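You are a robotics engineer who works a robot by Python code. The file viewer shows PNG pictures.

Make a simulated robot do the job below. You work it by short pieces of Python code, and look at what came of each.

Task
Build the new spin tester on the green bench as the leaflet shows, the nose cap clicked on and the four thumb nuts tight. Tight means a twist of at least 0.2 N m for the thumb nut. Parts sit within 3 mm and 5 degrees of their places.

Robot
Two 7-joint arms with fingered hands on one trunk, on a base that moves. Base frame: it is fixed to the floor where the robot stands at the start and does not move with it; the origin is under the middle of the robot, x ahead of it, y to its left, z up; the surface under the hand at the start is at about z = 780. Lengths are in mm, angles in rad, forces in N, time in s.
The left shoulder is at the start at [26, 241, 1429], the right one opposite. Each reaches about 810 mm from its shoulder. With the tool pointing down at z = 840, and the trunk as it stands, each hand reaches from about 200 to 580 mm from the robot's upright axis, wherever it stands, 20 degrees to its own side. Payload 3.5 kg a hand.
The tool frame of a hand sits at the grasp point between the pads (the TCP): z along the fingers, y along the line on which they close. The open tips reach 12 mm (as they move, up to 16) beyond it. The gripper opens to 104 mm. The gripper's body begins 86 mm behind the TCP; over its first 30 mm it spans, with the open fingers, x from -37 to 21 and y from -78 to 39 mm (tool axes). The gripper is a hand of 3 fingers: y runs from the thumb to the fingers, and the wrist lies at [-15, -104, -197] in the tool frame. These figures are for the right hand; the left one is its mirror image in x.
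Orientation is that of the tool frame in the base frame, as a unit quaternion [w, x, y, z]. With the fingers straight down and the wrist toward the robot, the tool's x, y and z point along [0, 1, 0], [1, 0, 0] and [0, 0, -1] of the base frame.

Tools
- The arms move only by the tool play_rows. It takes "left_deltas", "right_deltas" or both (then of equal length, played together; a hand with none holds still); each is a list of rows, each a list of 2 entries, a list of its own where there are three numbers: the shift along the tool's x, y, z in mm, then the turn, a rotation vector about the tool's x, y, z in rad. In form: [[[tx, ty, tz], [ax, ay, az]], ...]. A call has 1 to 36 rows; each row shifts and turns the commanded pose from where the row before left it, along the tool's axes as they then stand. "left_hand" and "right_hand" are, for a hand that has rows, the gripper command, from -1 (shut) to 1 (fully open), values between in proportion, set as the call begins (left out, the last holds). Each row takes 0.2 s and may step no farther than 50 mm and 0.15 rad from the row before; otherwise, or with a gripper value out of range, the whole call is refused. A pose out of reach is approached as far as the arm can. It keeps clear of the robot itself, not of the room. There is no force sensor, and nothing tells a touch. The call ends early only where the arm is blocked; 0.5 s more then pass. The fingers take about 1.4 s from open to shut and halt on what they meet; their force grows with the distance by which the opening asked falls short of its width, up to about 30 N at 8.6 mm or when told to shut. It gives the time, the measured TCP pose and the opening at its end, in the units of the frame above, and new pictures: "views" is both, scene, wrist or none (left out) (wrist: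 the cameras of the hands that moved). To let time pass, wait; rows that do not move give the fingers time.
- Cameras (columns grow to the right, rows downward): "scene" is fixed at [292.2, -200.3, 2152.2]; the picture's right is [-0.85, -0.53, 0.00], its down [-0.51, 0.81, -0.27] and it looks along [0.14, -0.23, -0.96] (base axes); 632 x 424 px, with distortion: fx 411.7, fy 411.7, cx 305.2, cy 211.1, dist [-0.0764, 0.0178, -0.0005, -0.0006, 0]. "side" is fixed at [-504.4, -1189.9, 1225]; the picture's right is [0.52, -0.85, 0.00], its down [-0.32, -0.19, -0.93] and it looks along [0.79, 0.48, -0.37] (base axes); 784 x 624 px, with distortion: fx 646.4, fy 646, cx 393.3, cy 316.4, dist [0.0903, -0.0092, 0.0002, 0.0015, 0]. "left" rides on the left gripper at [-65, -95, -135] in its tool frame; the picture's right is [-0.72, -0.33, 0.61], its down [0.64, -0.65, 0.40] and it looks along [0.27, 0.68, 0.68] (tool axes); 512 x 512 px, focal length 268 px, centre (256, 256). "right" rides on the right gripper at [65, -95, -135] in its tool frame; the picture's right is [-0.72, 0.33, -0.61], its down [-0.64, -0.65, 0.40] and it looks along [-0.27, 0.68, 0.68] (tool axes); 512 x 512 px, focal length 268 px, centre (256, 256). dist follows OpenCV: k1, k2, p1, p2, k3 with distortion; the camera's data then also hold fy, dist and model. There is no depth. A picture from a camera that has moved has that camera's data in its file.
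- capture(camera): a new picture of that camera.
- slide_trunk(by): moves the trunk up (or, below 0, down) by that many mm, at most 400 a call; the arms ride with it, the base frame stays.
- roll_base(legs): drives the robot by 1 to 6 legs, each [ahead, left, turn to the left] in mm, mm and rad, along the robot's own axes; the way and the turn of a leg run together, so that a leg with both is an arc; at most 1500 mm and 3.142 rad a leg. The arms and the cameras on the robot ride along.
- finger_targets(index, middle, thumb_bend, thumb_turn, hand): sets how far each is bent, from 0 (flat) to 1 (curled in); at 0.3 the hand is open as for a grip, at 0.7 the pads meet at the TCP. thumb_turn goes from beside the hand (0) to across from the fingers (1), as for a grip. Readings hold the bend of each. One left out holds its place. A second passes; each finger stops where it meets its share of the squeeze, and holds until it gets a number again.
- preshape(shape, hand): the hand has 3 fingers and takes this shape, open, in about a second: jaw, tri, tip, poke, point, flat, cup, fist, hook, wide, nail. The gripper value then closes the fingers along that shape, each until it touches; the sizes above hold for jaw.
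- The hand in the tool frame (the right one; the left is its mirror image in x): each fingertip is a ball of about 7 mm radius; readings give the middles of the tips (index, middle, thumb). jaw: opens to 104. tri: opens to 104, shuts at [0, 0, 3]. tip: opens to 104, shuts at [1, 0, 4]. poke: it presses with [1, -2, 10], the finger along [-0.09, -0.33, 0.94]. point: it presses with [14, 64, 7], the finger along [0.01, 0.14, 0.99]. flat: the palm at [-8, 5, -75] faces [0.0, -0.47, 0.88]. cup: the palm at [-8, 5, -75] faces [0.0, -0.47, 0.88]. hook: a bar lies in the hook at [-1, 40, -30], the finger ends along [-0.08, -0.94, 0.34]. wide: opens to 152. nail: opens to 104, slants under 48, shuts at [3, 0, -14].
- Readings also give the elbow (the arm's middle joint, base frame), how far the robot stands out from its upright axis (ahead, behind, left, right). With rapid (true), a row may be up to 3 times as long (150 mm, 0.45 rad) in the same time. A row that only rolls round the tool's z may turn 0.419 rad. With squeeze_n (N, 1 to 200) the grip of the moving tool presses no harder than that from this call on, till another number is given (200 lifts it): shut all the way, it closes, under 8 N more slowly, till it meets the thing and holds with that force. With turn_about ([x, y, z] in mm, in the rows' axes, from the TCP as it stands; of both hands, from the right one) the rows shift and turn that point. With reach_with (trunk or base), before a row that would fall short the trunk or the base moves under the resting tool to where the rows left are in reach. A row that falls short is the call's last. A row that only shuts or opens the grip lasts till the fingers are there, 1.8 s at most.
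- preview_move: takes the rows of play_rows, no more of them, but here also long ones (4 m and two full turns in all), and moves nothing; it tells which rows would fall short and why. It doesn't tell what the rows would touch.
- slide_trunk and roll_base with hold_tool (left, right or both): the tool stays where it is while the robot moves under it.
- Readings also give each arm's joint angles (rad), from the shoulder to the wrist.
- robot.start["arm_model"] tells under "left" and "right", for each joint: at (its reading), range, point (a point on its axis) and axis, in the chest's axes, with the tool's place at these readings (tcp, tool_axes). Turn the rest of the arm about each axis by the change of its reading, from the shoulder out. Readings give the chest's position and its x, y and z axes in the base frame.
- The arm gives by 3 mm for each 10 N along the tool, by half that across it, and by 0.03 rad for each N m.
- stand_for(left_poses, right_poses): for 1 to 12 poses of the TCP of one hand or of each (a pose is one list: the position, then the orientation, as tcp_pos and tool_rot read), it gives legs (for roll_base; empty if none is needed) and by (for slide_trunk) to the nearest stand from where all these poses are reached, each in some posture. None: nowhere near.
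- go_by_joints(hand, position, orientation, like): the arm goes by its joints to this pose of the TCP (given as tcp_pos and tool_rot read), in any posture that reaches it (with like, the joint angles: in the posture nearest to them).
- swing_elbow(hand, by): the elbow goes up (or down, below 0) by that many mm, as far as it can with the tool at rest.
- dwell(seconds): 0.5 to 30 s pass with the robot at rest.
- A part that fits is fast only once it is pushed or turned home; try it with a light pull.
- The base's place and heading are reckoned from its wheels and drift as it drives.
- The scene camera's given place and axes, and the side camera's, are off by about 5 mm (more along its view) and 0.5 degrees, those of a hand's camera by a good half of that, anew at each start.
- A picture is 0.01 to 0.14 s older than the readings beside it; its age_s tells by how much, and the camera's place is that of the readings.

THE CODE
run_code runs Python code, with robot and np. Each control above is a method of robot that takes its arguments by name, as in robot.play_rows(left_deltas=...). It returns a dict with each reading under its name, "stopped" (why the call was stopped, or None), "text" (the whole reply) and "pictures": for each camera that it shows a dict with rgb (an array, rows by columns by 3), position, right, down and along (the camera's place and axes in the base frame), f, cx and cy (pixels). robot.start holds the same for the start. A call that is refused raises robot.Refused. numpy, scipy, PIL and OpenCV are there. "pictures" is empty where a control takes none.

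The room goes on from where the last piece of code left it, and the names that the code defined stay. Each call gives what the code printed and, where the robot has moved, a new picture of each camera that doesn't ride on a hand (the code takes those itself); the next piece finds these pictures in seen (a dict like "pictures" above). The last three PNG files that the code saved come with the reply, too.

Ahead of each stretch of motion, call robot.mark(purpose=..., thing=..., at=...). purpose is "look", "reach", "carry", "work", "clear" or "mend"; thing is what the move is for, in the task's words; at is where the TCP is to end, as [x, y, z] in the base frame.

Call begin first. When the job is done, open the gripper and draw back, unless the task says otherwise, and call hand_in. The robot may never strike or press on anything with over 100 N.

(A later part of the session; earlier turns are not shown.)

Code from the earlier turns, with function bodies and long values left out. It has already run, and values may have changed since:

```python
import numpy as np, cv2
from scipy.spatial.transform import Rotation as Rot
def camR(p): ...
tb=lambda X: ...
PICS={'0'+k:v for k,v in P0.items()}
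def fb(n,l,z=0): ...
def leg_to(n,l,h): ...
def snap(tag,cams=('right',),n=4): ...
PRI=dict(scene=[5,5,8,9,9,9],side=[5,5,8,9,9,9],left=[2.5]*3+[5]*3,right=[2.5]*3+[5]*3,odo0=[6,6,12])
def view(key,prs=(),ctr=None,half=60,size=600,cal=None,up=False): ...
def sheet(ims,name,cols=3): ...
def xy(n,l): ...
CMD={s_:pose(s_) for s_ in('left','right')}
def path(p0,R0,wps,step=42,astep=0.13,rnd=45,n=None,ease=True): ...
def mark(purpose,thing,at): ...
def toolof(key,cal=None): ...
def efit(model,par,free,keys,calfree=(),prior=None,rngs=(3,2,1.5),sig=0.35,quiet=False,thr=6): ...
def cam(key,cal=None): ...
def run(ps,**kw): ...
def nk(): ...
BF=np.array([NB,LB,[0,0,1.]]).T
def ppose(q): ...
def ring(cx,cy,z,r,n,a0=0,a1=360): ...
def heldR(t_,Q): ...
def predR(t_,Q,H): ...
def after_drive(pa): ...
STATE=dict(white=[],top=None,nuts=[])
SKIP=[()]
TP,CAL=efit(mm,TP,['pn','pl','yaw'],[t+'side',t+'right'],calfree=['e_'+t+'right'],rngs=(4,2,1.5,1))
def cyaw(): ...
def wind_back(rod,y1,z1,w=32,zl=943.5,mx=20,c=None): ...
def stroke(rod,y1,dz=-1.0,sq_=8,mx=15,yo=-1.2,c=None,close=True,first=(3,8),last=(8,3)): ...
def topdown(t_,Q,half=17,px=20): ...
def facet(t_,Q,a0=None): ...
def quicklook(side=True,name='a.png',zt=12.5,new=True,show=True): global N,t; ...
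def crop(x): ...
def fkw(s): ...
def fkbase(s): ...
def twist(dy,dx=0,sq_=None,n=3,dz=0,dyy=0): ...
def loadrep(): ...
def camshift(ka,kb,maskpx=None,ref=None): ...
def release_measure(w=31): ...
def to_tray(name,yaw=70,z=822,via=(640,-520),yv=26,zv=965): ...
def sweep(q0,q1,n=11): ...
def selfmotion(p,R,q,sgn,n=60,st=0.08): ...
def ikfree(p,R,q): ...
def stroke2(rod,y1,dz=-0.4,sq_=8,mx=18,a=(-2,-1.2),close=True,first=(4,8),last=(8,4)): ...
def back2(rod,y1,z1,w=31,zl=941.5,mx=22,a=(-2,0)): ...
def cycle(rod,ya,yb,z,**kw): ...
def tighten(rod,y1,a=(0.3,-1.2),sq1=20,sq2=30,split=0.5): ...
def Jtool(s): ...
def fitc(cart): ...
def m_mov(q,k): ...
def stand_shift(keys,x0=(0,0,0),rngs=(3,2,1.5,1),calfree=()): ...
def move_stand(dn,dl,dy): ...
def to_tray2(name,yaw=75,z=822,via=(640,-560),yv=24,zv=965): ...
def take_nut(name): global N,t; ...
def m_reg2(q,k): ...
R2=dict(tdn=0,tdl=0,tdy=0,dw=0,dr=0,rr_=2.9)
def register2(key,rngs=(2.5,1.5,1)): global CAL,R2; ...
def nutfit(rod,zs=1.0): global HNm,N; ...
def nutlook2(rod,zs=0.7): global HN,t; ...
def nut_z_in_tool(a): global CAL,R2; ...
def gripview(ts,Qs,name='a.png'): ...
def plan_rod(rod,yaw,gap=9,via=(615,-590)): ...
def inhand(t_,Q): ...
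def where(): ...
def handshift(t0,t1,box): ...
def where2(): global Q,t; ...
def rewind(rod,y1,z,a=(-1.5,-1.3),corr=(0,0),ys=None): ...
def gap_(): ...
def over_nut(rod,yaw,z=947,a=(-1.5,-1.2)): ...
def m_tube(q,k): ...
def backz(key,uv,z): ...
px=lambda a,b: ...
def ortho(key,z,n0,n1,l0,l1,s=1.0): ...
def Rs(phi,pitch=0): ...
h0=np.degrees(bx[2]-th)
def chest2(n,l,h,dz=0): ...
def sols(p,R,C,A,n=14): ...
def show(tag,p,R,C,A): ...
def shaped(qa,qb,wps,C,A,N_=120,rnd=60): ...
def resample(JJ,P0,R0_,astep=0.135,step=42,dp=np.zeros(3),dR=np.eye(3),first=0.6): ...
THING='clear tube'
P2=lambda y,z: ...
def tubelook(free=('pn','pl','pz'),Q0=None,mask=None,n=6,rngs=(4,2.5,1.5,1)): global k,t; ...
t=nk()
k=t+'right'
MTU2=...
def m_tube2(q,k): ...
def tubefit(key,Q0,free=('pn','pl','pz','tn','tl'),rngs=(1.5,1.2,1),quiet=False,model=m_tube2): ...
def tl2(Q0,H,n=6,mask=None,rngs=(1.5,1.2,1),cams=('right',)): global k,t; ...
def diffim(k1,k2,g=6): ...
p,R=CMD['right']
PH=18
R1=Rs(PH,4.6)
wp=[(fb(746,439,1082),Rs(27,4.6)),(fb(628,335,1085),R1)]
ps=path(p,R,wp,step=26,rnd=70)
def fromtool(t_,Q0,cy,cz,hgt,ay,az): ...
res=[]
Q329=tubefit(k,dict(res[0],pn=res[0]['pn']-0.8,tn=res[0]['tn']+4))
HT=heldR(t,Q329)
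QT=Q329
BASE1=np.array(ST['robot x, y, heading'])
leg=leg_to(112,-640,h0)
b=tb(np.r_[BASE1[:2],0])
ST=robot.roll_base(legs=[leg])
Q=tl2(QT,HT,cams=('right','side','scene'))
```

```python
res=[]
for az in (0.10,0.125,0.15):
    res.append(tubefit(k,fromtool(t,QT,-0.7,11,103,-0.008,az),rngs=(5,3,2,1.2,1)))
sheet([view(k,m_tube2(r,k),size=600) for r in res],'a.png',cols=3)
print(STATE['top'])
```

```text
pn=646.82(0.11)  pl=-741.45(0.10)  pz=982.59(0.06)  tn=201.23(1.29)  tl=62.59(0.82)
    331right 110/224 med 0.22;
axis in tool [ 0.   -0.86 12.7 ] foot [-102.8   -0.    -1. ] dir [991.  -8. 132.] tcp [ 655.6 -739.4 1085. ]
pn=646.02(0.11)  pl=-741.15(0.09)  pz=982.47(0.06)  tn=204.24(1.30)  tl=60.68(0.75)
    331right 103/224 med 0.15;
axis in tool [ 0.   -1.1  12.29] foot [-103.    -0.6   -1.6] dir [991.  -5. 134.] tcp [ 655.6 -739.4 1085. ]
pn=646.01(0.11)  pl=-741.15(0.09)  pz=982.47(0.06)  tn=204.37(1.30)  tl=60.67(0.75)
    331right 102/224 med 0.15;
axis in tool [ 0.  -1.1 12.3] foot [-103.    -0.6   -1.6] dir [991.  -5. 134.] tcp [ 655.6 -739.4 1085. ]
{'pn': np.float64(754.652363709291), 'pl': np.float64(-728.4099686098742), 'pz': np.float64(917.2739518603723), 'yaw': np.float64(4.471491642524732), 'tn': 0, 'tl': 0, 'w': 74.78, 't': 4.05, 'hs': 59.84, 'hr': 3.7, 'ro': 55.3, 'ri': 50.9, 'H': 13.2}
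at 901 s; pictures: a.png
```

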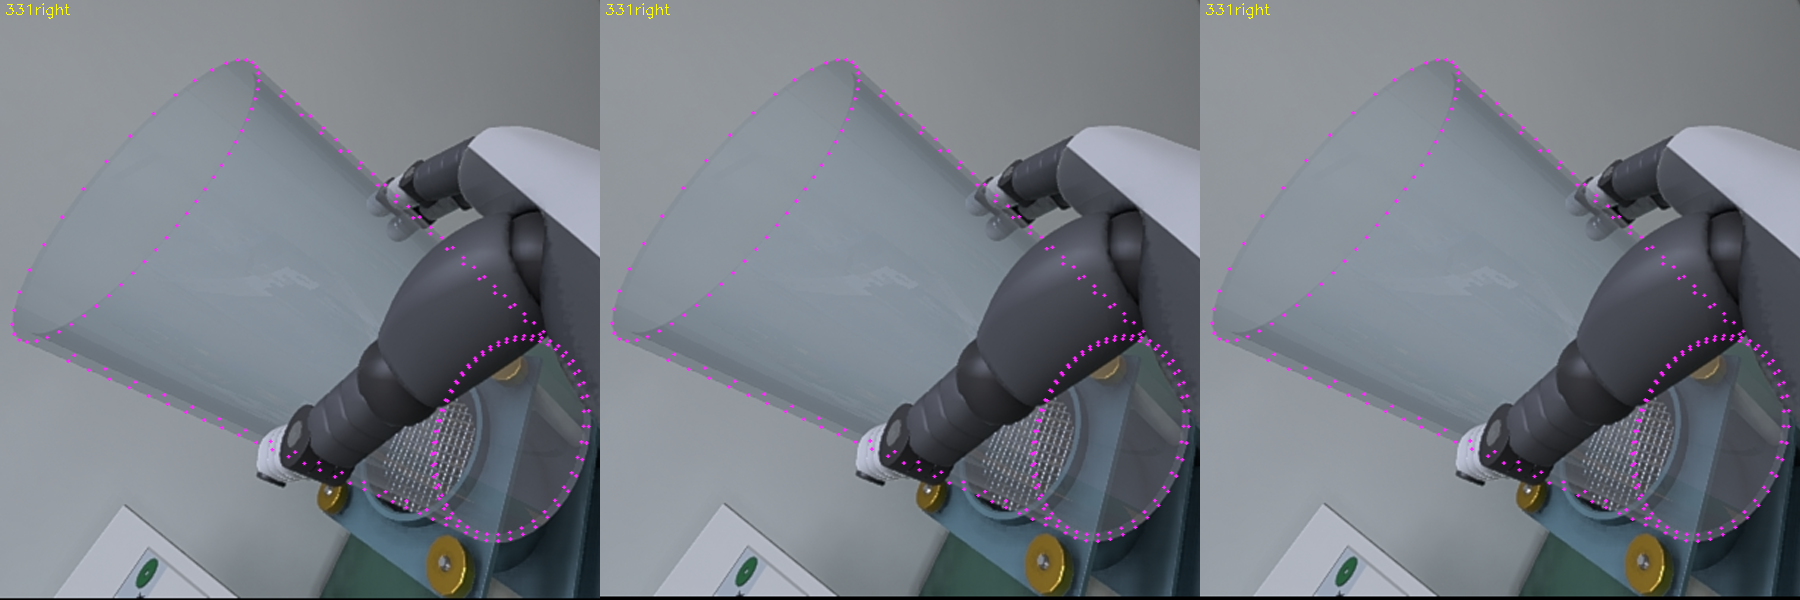

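```python
Q331=res[1]; HT=heldR(t,Q331); QT=Q331
print(R2, SKIP)
sheet([view(t+'side',m_tube(Q331,t+'side'),size=700),view(t+'scene',m_tube(Q331,t+'scene'),size=700)],'a.png',cols=2)
sheet([view(k,m_reg2(R2,k),ctr=(340,400),half=130,size=1000)],'b.png',cols=1)
```

```text
{'tdn': np.float64(-0.2724907002371906), 'tdl': np.float64(0.5437708252790696), 'tdy': np.float64(0.302395382869743), 'dw': np.float64(-0.40407457487386544), 'dr': np.float64(0.499948279857936), 'rr_': 2.9} [()]
at 901 s; pictures: a.png, b.png
```

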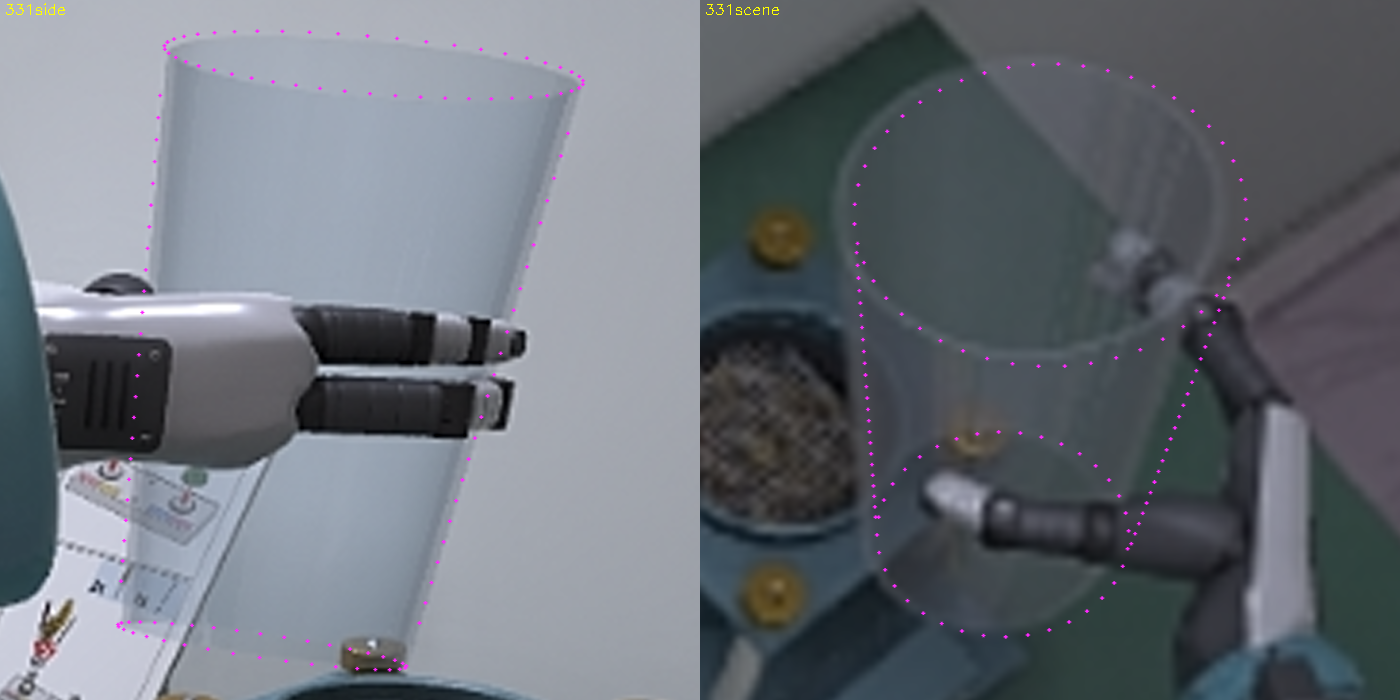

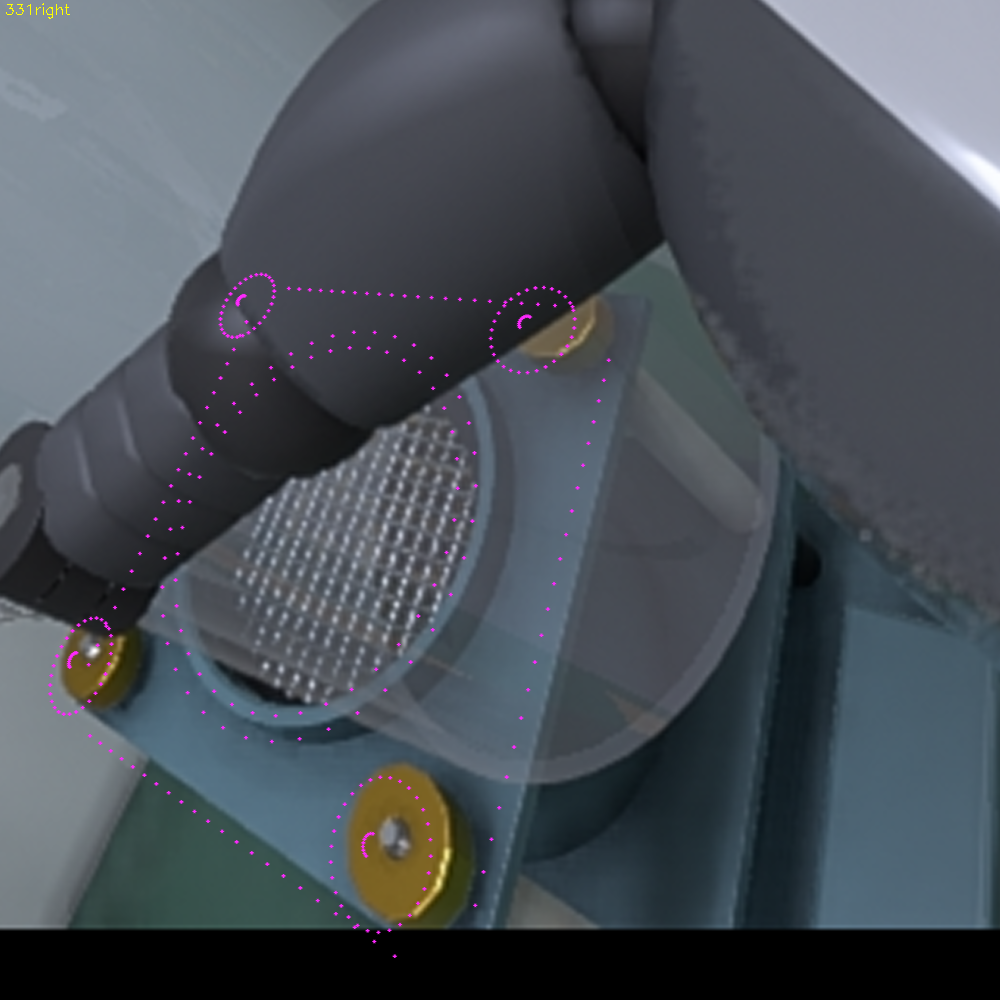

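```python
Qf,_=efit(m_tube,dict(Q331,pn=Q331['pn']+5,pl=Q331['pl']+4),['pn','pl','pz','tn','tl'],[t+'side',t+'scene'],rngs=(2.5,1.5,1),thr=2)
d=np.array([Qf[x]-Q331[x] for x in('pn','pl','pz')]); print(d)
PRI['e_'+k]=[6,6,3,6,6,10]
CAL['e_'+k]=np.zeros(6); CAL['e_'+k][:3]=camR(cam(k))@fb(*d)
_,CAL=efit(m_reg2,R2,[],[k],calfree=['e_'+k],rngs=(3,2,1.5,1)); print(CAL['e_'+k],tb(toolof(k)[0]))
Qh=predR(t,Q331,HT); print({x:round(Qh[x],1) for x in('pn','pl','pz','tn','tl')})
sheet([view(k,m_reg2(R2,k),ctr=(340,400),half=130,size=1000)],'b.png',cols=1)
sheet([view(t+'side',m_tube(Qf,t+'side'),size=700),view(t+'scene',m_tube(Qf,t+'scene'),size=700)],'a.png',cols=2)
```

```text
pn=651.98(0.27)  pl=-736.99(0.24)  pz=980.70(0.12)  tn=204.89(1.82)  tl=60.60(1.64)
    331side 124/132 med 0.21;    331scene 130/132 med 0.25;
[ 5.97  4.15 -1.77]

    331right 113/328 med 0.25;
[-1.69  7.61  4.86 -0.28 12.01  8.72] [ 662.62 -734.42 1080.6 ]
{'pn': np.float64(653.5), 'pl': np.float64(-737.2), 'pz': np.float64(978.1), 'tn': np.float64(198.9), 'tl': np.float64(71.8)}
at 901 s; pictures: b.png, a.png
```

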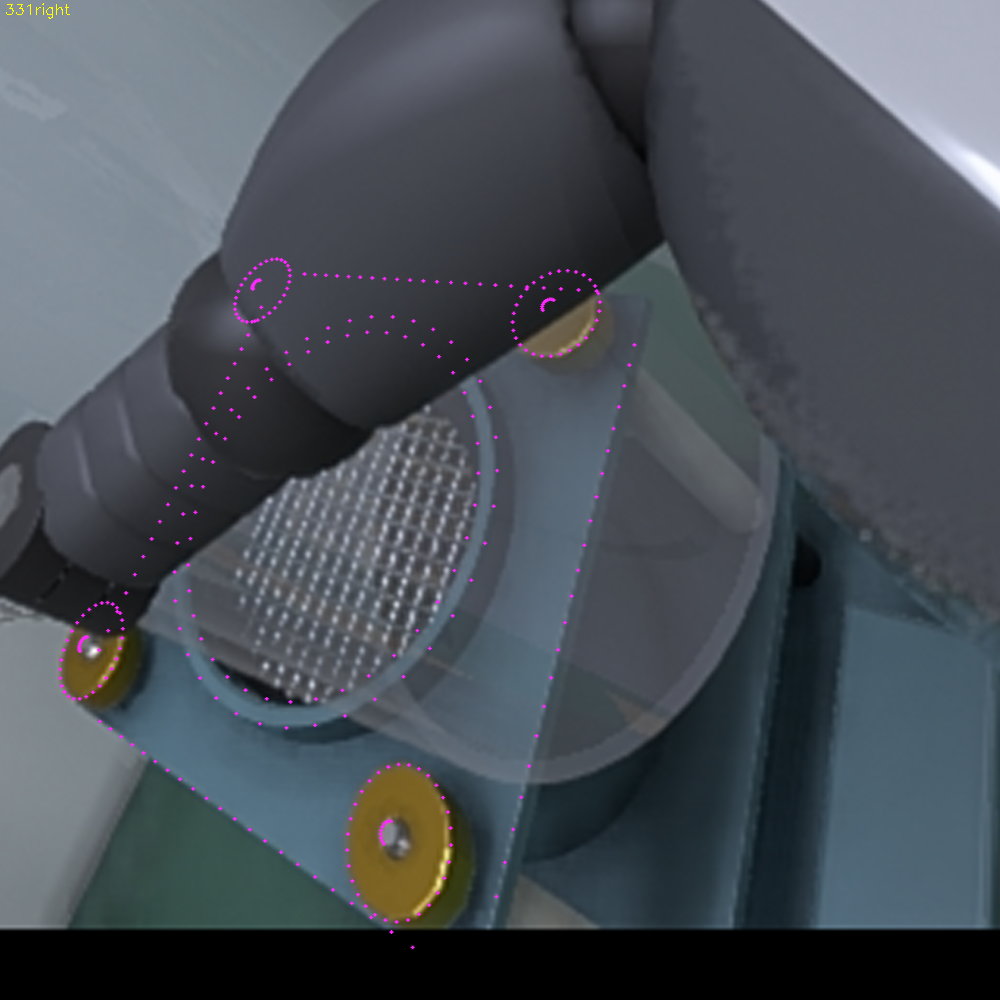

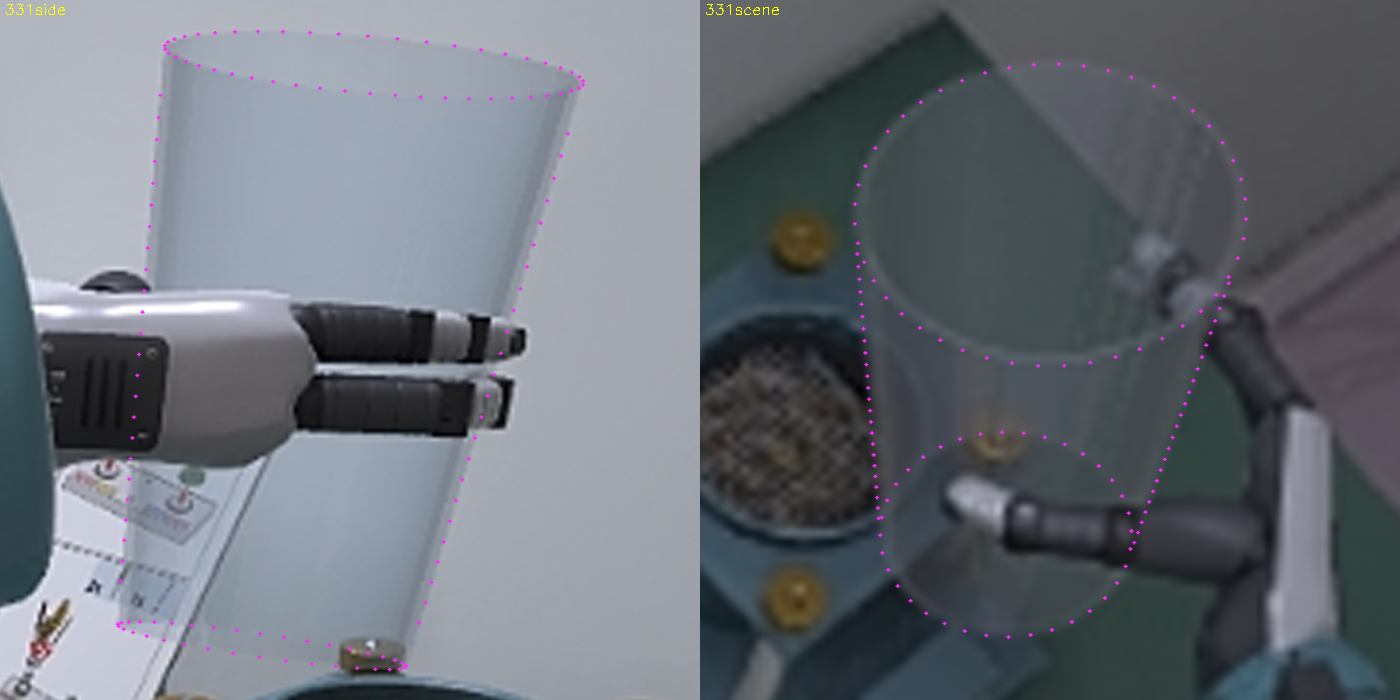

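```python
RC=np.array([754.4,-727.9])
def tube_goal(Qn,n,l,z,tn=0,tl=0):
    """commanded pose that takes the tube from its measured pose Qn to the given one"""
    P,Rq=ppose(dict(Qn,yaw=0)); P2,Rq2=ppose(dict(pn=n,pl=l,pz=z,yaw=0,tn=tn,tl=tl))
    a,b=Rq[:,2],Rq2[:,2]; v=np.cross(a,b); s=np.linalg.norm(v); Z=Rot.from_rotvec(v/max(s,1e-12)*np.arcsin(s)).as_matrix()
    T,_=toolof(k); T=P+(T-ppose(predR(t,Qn,HT))[0])   # TCP that belongs to this tube pose
    p,R=CMD['right']; return p+(P2+Z@(T-P)-T),Z@R
g1=tube_goal(Qf,RC[0]-4,RC[1],972); g2=tube_goal(Qf,RC[0],RC[1],944)
p,R=CMD['right']; ps=path(p,R,[g1,g2],step=15,astep=0.035,rnd=25); print(len(ps),tb(g2[0]-p))
# lowest rim point against the stand on the way
T0=ppose(Qf)[0]+(toolof(k)[0]-ppose(predR(t,Qf,HT))[0]); P0,Rq0=ppose(Qf)
for pp,RR in ps:
    Z=RR@R.T; P=T0+(pp-p)+Z@(P0-T0); X=np.array([tb(x) for x in ring(0,0,0,49,36)[0]@(Z@Rq0).T+P]); print(np.round(tb(P)),round(X[:,2].min(),1),end=' | ')
mark('carry',THING,g2[0]); run(ps); print(ST['right_width'],ST['right_fingertips'],tb(np.array(ST['right_elbow'])))
Wd=(camR(cam(k)).T@CAL['e_'+k][:3]); kprev=k
t=nk(); snap(t,('right','side','scene'),6); k=t+'right'; PICS[k]['mask']=MTU2; CAL['e_'+k]=np.zeros(6); CAL['e_'+k][:3]=camR(cam(k))@fb(*d)
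Qp=predR(t,QT,HT)
sheet([view(t+'side',m_tube(Qp,t+'side'),size=600),view(t+'scene',m_tube(Qp,t+'scene'),size=600),view(k,m_tube(Qp,k),ctr=(256,256),half=256,size=600)],'a.png',cols=3)
```

```text
10 [ 81.36   2.87 -37.01]
[ 659. -736.  980.] 970.3 | [ 674. -735.  978.] 970.3 | [ 689. -734.  977.] 970.4 | [ 704. -732.  975.] 970.6 | [ 719. -731.  974.] 970.9 | [ 733. -729.  972.] 970.7 | [ 744. -728.  969.] 969.4 | [ 752. -728.  959.] 959.2 | [ 754. -728.  949.] 948.8 | [ 754. -728.  944.] 944.0 | right t=903.7 at [ 740.42 -738.69 1042.4 ] yaw -74.1 meas-cmd [12.74 -4.67 -5.59] rot [ 4.63 -1.24 -4.92] w=111.4 q=[-0.34, 0.298, 0.058, 1.639, 1.676, 1.269, 0.422] chest z 1387.6 stopped=None
111.4 [[5.5, 61.0, 0.7], [-11.9, 61.1, 3.9], [0.2, -61.9, -0.4]] [ 347.58 -881.45 1107.3 ]
at 904 s; pictures: scene, side, a.png
```

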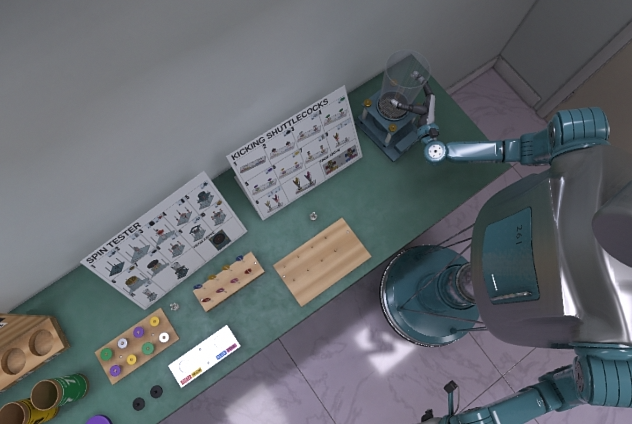

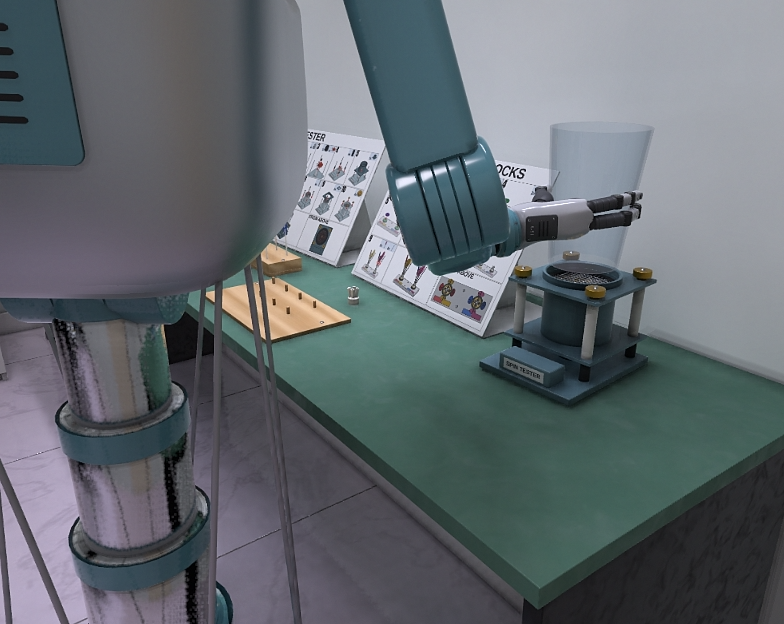

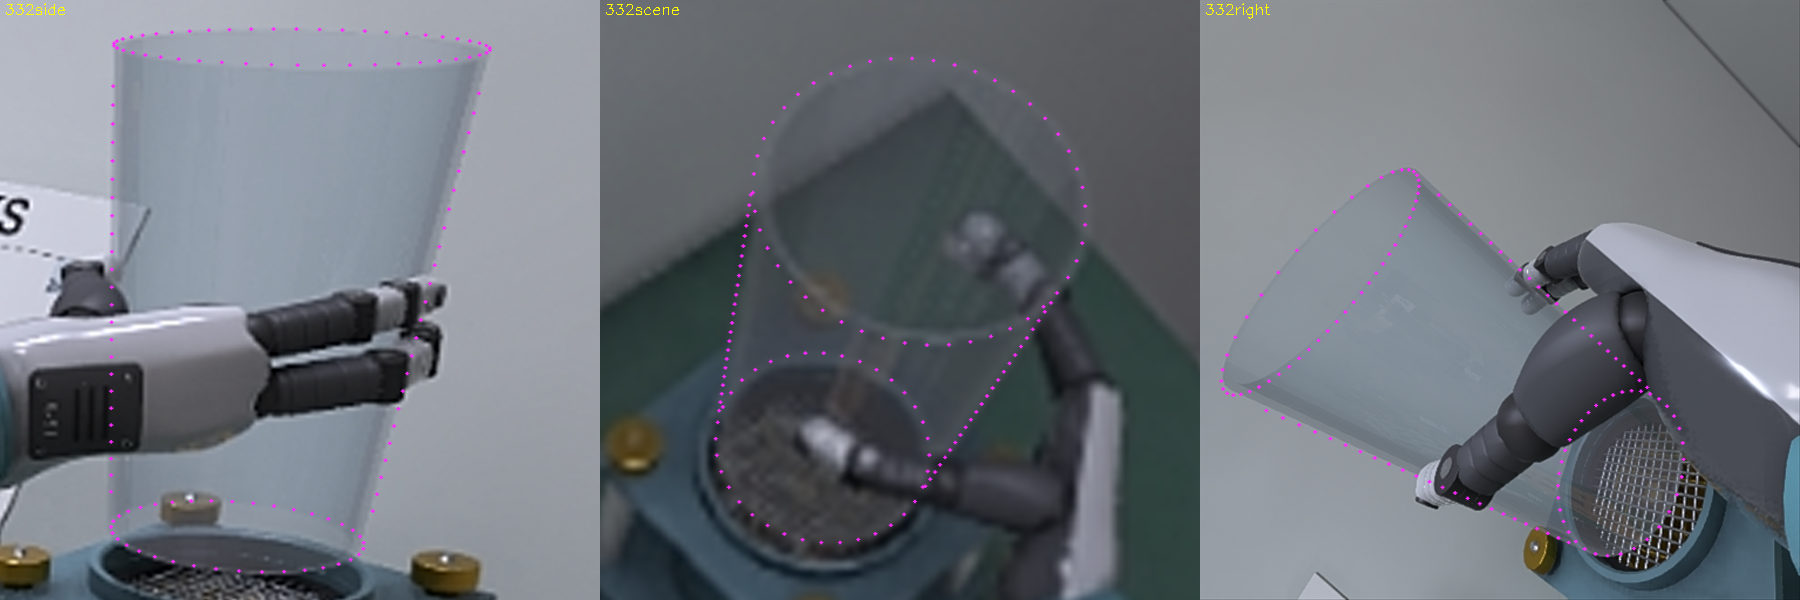

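```python
def m_rng(q,k):
    L=[ring(*xy(q['rn'],q['rl']),930.5,q['ro'],60),ring(*xy(q['rn'],q['rl']),930.5,q['ri'],60)]
    return [('p',np.concatenate([a for a,b in L]),np.concatenate([b for a,b in L]))]
def fmt(Q): return {x:round(float(Q[x]),1) for x in('pn','pl','pz','tn','tl')}
def measure_all(Qp,show=True):
    global CAL
    Qf,_=efit(m_tube,Qp,['pn','pl','pz','tn','tl'],[t+'side',t+'scene'],rngs=(2,1.5,1),thr=2)
    PRI['e_'+k]=[4,4,4,4,4,4]
    _,CAL=efit(m_reg2,R2,[],[k],calfree=['e_'+k],rngs=(2.5,1.5,1)); print(CAL['e_'+k],tb(toolof(k)[0]))
    Qh=tubefit(k,predR(t,QT,HT),rngs=(2,1.2,1))
    if show:
        sheet([view(k,m_reg2(R2,k)+m_tube2(Qh,k),ctr=(355,410),half=110,size=900),view(k,ctr=(355,410),half=110,size=900)],'b.png',cols=2)
        c=fb(*RC,935); rr=m_rng(dict(rn=RC[0],rl=RC[1],ro=55.3,ri=51),k)
        sheet([view(t+'side',m_tube(Qf,t+'side')+rr,ctr=c,half=50,size=900),view(t+'side',ctr=c,half=50,size=900)],'a.png',cols=2)
    return Qf,Qh
Qf,Qh=measure_all(Qp); print(fmt(Qf),fmt(Qh))
efit(m_rng,dict(rn=RC[0],rl=RC[1],ro=55.3,ri=51),['rn','rl','ro','ri'],['318side','318scene'],rngs=(1.5,1),thr=3)
efit(m_rng,dict(rn=RC[0],rl=RC[1],ro=55.3,ri=51),['rn','rl','ro','ri'],['329side','329scene'],rngs=(1.5,1),thr=3)
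stand_shift([t+'side']);
```

```text
pn=754.52(0.29)  pl=-726.00(0.25)  pz=943.97(0.11)  tn=1.66(1.76)  tl=-10.34(1.70)
    332side 126/132 med 0.19;    332scene 126/132 med 0.40;

    332right 51/328 med 0.37;
[-3.53  2.49  0.38 -0.21  0.23 -2.02] [ 740.97 -732.27 1050.14]
pn=751.90(0.14)  pl=-728.42(0.09)  pz=947.72(0.06)  tn=-7.51(1.71)  tl=6.15(0.94)
    332right 97/224 med 0.32;
axis in tool [ 0.   -1.47 11.1 ] foot [-103.    -0.1   -2.3] dir [992. -13. 129.] tcp [ 741.  -732.3 1050.1]
{'pn': 754.5, 'pl': -726.0, 'pz': 944.0, 'tn': 1.7, 'tl': -10.3} {'pn': 751.9, 'pl': -728.4, 'pz': 947.7, 'tn': -7.5, 'tl': 6.1}
rn=753.92(0.24)  rl=-727.96(0.21)  ro=54.69(0.23)  ri=50.61(0.19)
    318side 109/120 med 0.28;    318scene 120/120 med 0.34;
rn=753.92(0.24)  rl=-727.96(0.21)  ro=54.69(0.23)  ri=50.61(0.19)
    329side 109/120 med 0.28;    329scene 120/120 med 0.33;
dn=-0.04(0.19)  dl=0.77(0.15)  dy=0.14(0.11)
    332side 304/328 med 0.24;
at 904 s; pictures: b.png, a.png
```

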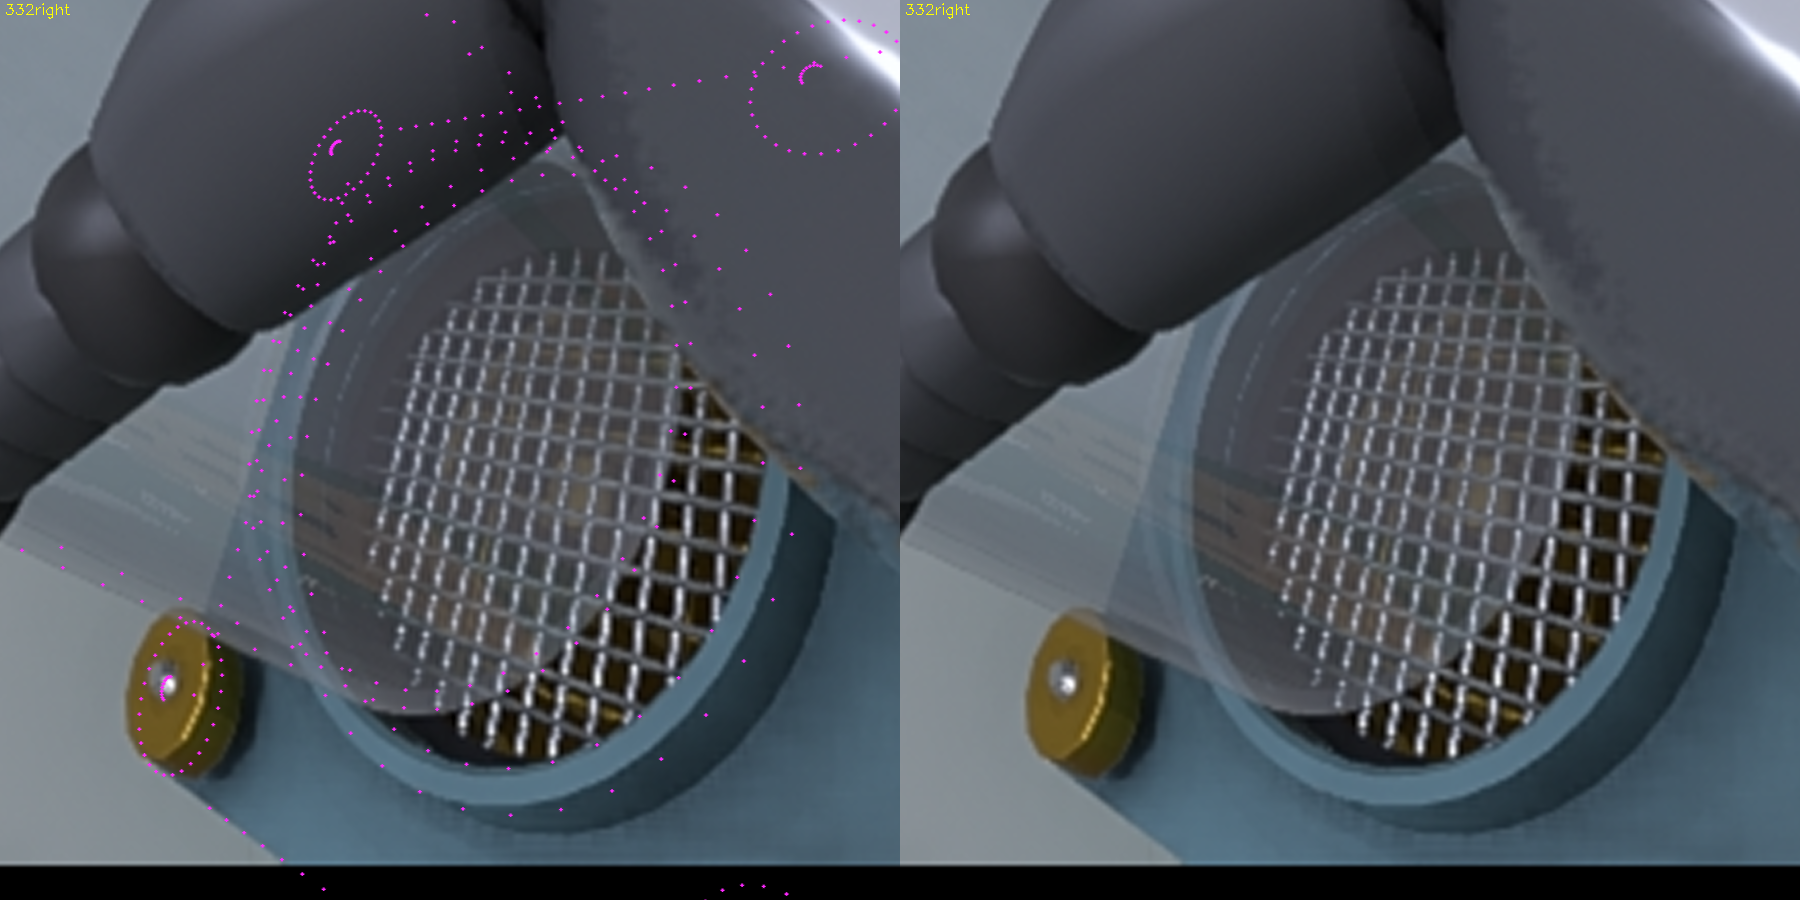

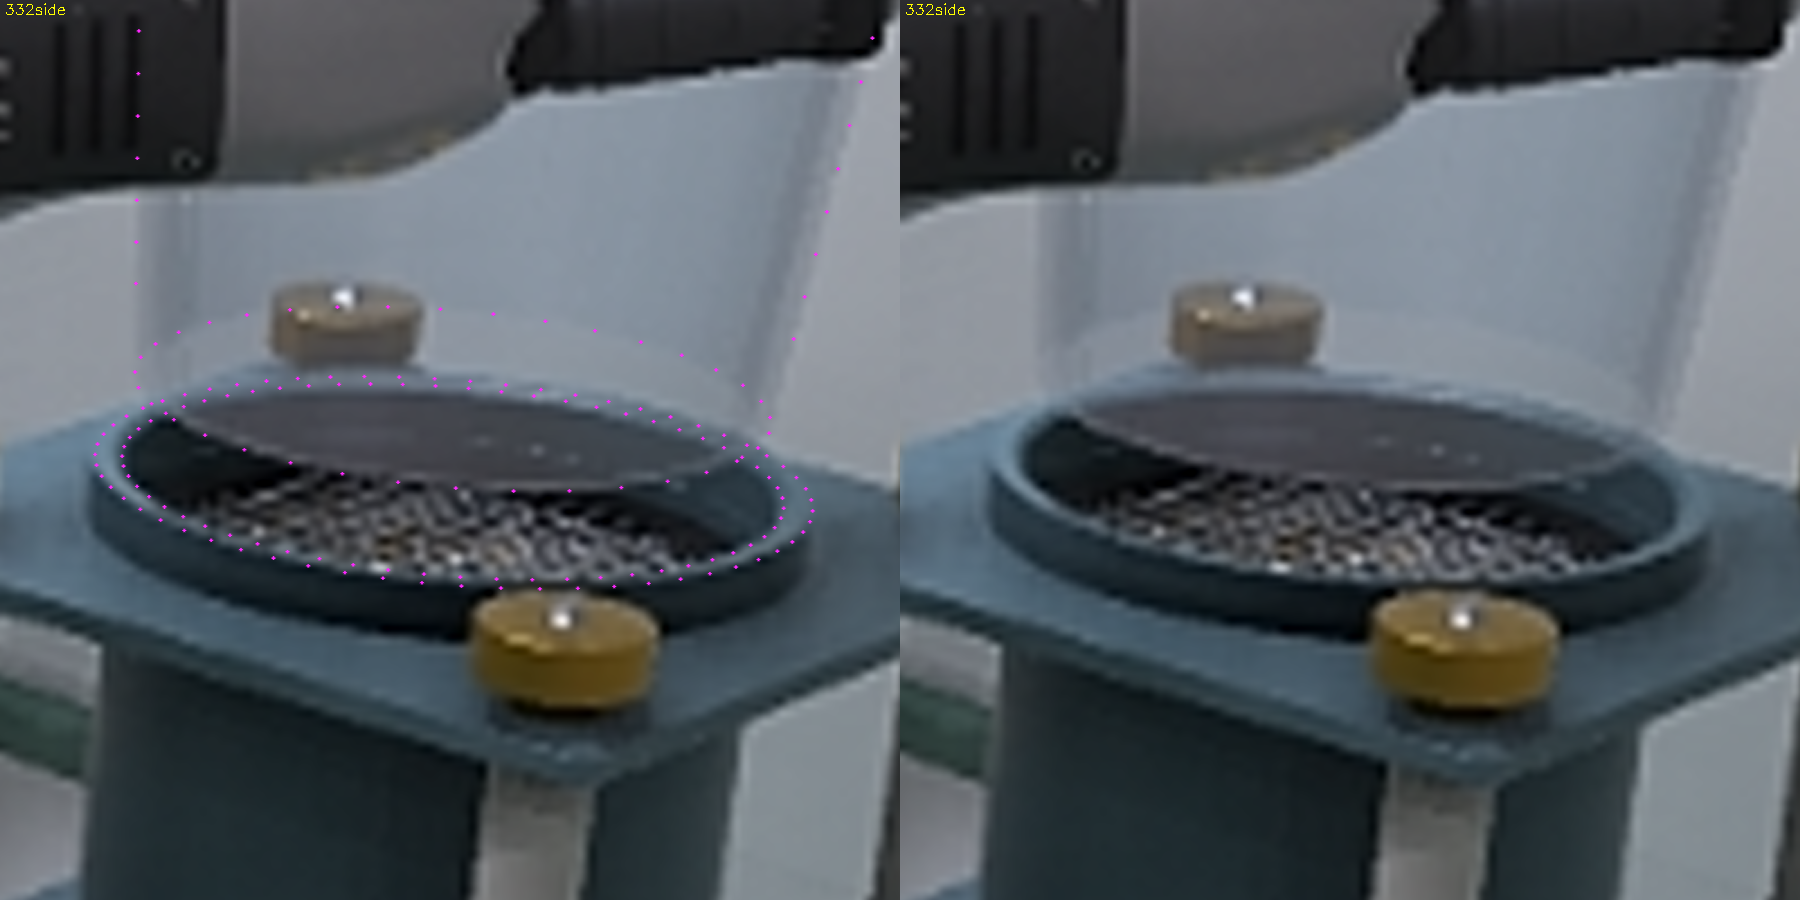

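```python
HT=heldR(t,Qh); QT=Qh
def seed(Qf):
    CAL['e_'+k]=np.zeros(6); Qx=predR(t,QT,HT); dd=np.array([Qf[x]-Qx[x] for x in('pn','pl','pz')]); CAL['e_'+k][:3]=camR(cam(k))@fb(*dd); return dd
for off in [(0,0,0),(1,0,-2),(0,1,-3)]:
    print(seed(dict(Qf,pn=Qf['pn']+off[0],pl=Qf['pl']+off[1],pz=Qf['pz']+off[2])))
    PRI['e_'+k]=[8,8,8,6,6,6]
    _,CAL=efit(m_reg2,R2,[],[k],calfree=['e_'+k],rngs=(3,2,1.5,1)); print(CAL['e_'+k],tb(toolof(k)[0]),fmt(predR(t,QT,HT)))
Qh=predR(t,QT,HT)
sheet([view(k,m_reg2(R2,k)+m_tube2(Qh,k),ctr=(355,410),half=110,size=1000)],'b.png',cols=1)
```

```text
[ 5.25  5.93 -2.34]

    332right 88/328 med 0.21;
[ 1.59  6.53  4.08  4.84 10.93 -1.17] [ 744.02 -731.66 1044.03] {'pn': 755.5, 'pl': -727.9, 'pz': 941.7, 'tn': -13.0, 'tl': 7.8}
[ 6.25  5.93 -4.34]

    332right 88/328 med 0.21;
[ 1.6   6.53  4.09  4.86 10.95 -1.18] [ 744.02 -731.67 1044.02] {'pn': 755.5, 'pl': -727.9, 'pz': 941.7, 'tn': -13.0, 'tl': 7.8}
[ 5.25  6.93 -5.34]

    332right 70/328 med 0.20;
[  0.16  12.08   2.13 -15.44   1.61  -4.78] [ 743.53 -729.53 1043.  ] {'pn': 755.4, 'pl': -726.2, 'pz': 940.7, 'tn': -16.7, 'tl': 10.4}
at 904 s; pictures: b.png
```

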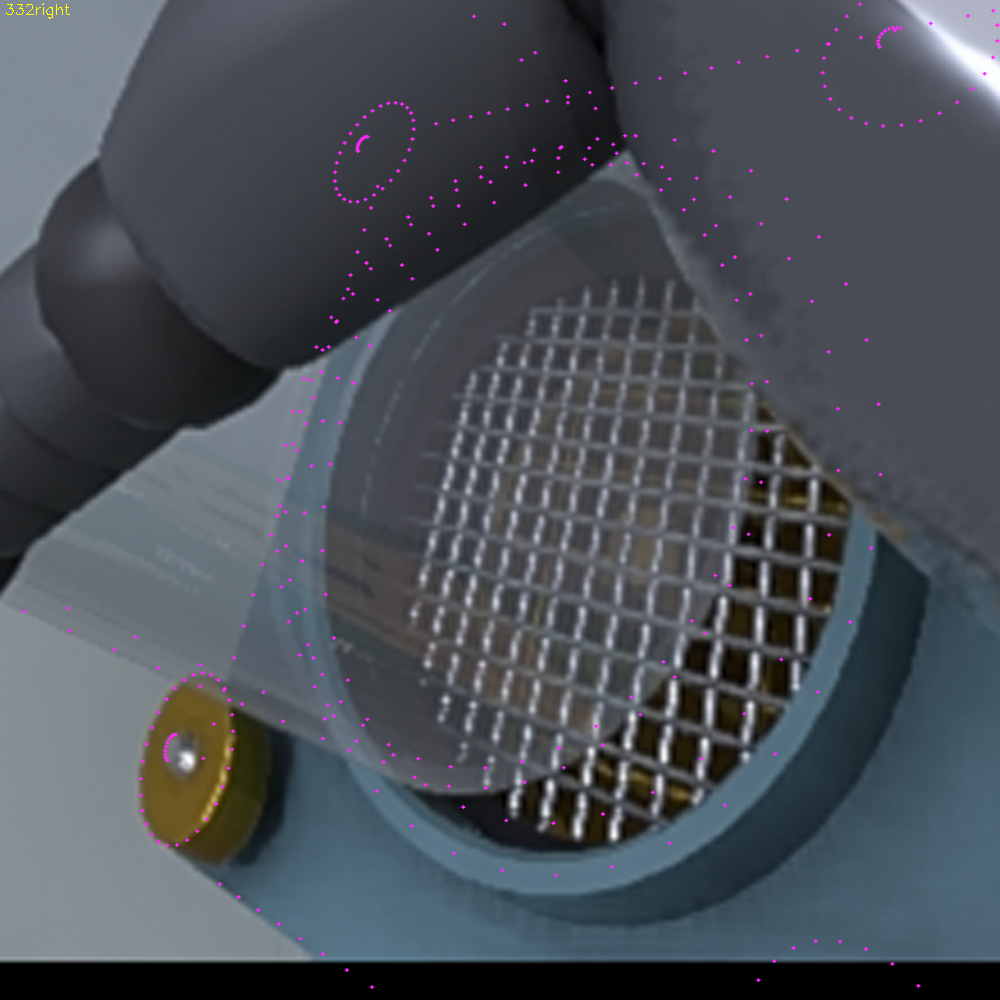

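```python
seed(Qf); _,CAL=efit(m_reg2,R2,[],[k],calfree=['e_'+k],rngs=(3,2,1.5,1)); Qh0=predR(t,QT,HT)
res=[]
for dn,dl,dtl in [(-1,1.5,-8),(0,2,-12),(-1,1,-4)]:
    r=tubefit(k,dict(Qh0,pn=Qh0['pn']+dn,pl=Qh0['pl']+dl,tl=Qh0['tl']+dtl),rngs=(1.2,1,0.8)); res.append(r); print(fmt(r))
sheet([view(k,m_reg2(R2,k)+m_tube2(res[0],k),ctr=(355,410),half=110,size=900),view(k,m_tube2(res[0],k),ctr=(160,280),half=160,size=900)],'b.png',cols=2)
```

```text
332right 88/328 med 0.21;
pn=754.92(0.13)  pl=-727.14(0.10)  pz=941.34(0.06)  tn=-17.01(1.65)  tl=6.03(1.06)
    332right 82/224 med 0.31;
axis in tool [ 0.   -2.28 10.34] foot [-103.3   -1.    -2.7] dir [992. -13. 125.] tcp [ 744.  -731.7 1044. ]
{'pn': 754.9, 'pl': -727.1, 'pz': 941.3, 'tn': -17.0, 'tl': 6.0}
pn=755.76(0.12)  pl=-725.83(0.10)  pz=941.53(0.06)  tn=-24.03(1.39)  tl=-1.60(0.93)
    332right 88/224 med 0.25;
axis in tool [ 0.   -2.74 10.59] foot [-103.3   -2.    -1.5] dir [993.  -7. 116.] tcp [ 744.  -731.7 1044. ]
{'pn': 755.8, 'pl': -725.8, 'pz': 941.5, 'tn': -24.0, 'tl': -1.6}
pn=754.89(0.13)  pl=-727.19(0.10)  pz=941.35(0.06)  tn=-16.12(1.60)  tl=5.76(1.00)
    332right 84/224 med 0.29;
axis in tool [ 0.   -2.19 10.37] foot [-103.3   -0.9   -2.7] dir [992. -12. 126.] tcp [ 744.  -731.7 1044. ]
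{'pn': 754.9, 'pl': -727.2, 'pz': 941.4, 'tn': -16.1, 'tl': 5.8}
at 904 s; pictures: b.png
```

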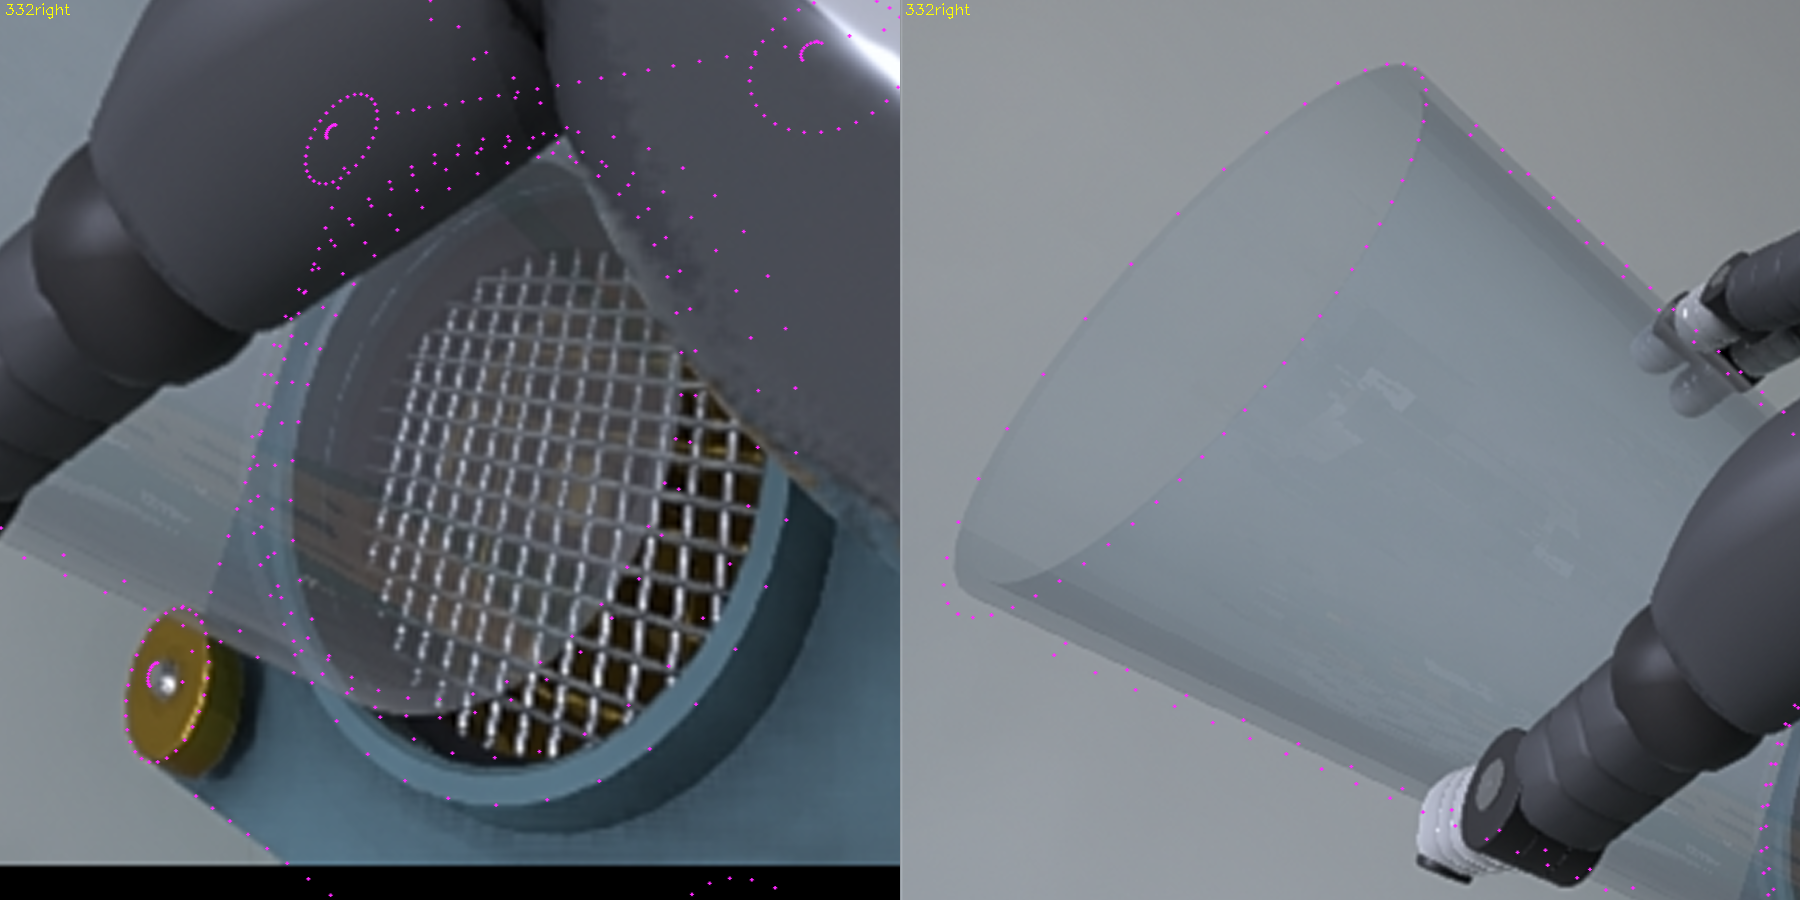

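```python
def m_joint(q,kk):
    return m_tube(q,kk)+(m_reg2(R2,kk) if kk.endswith('right') else [])
def joint(Qf):
    global CAL
    PRI['e_'+k]=[10,10,10,10,10,10]
    Q,CAL=efit(m_joint,Qf,['pn','pl','pz','tn','tl'],[t+'side',t+'scene',k],calfree=['e_'+k],rngs=(2.5,1.5,1),thr=2); print(CAL['e_'+k]); return Q
Qj=joint(dict(Qf,pz=Qf['pz']-1))
r=tubefit(k,Qj,model=m_tube,rngs=(1.5,1)); print(fmt(r))
sheet([view(k,m_joint(Qj,k),ctr=(355,410),half=110,size=900),view(k,m_tube(Qj,k),ctr=(160,280),half=160,size=900)],'b.png',cols=2)
```

```text
pn=754.45(0.19)  pl=-726.21(0.13)  pz=944.02(0.10)  tn=0.48(1.33)  tl=-10.10(1.15)
    332side 124/132 med 0.19;    332scene 126/132 med 0.38;    332right 161/460 med 0.16;
[0.63 6.36 3.93 5.13 8.37 1.18]
pn=754.67(0.31)  pl=-726.23(0.11)  pz=943.90(0.17)  tn=-1.34(2.31)  tl=-9.95(0.83)
    332right 70/132 med 0.13;
axis in tool [ 0.   -1.01 11.36] foot [-101.2   -1.8   -2.1] dir [991.   7. 132.] tcp [ 744.  -731.5 1044.5]
{'pn': 754.7, 'pl': -726.2, 'pz': 943.9, 'tn': -1.3, 'tl': -9.9}
at 904 s; pictures: b.png
```

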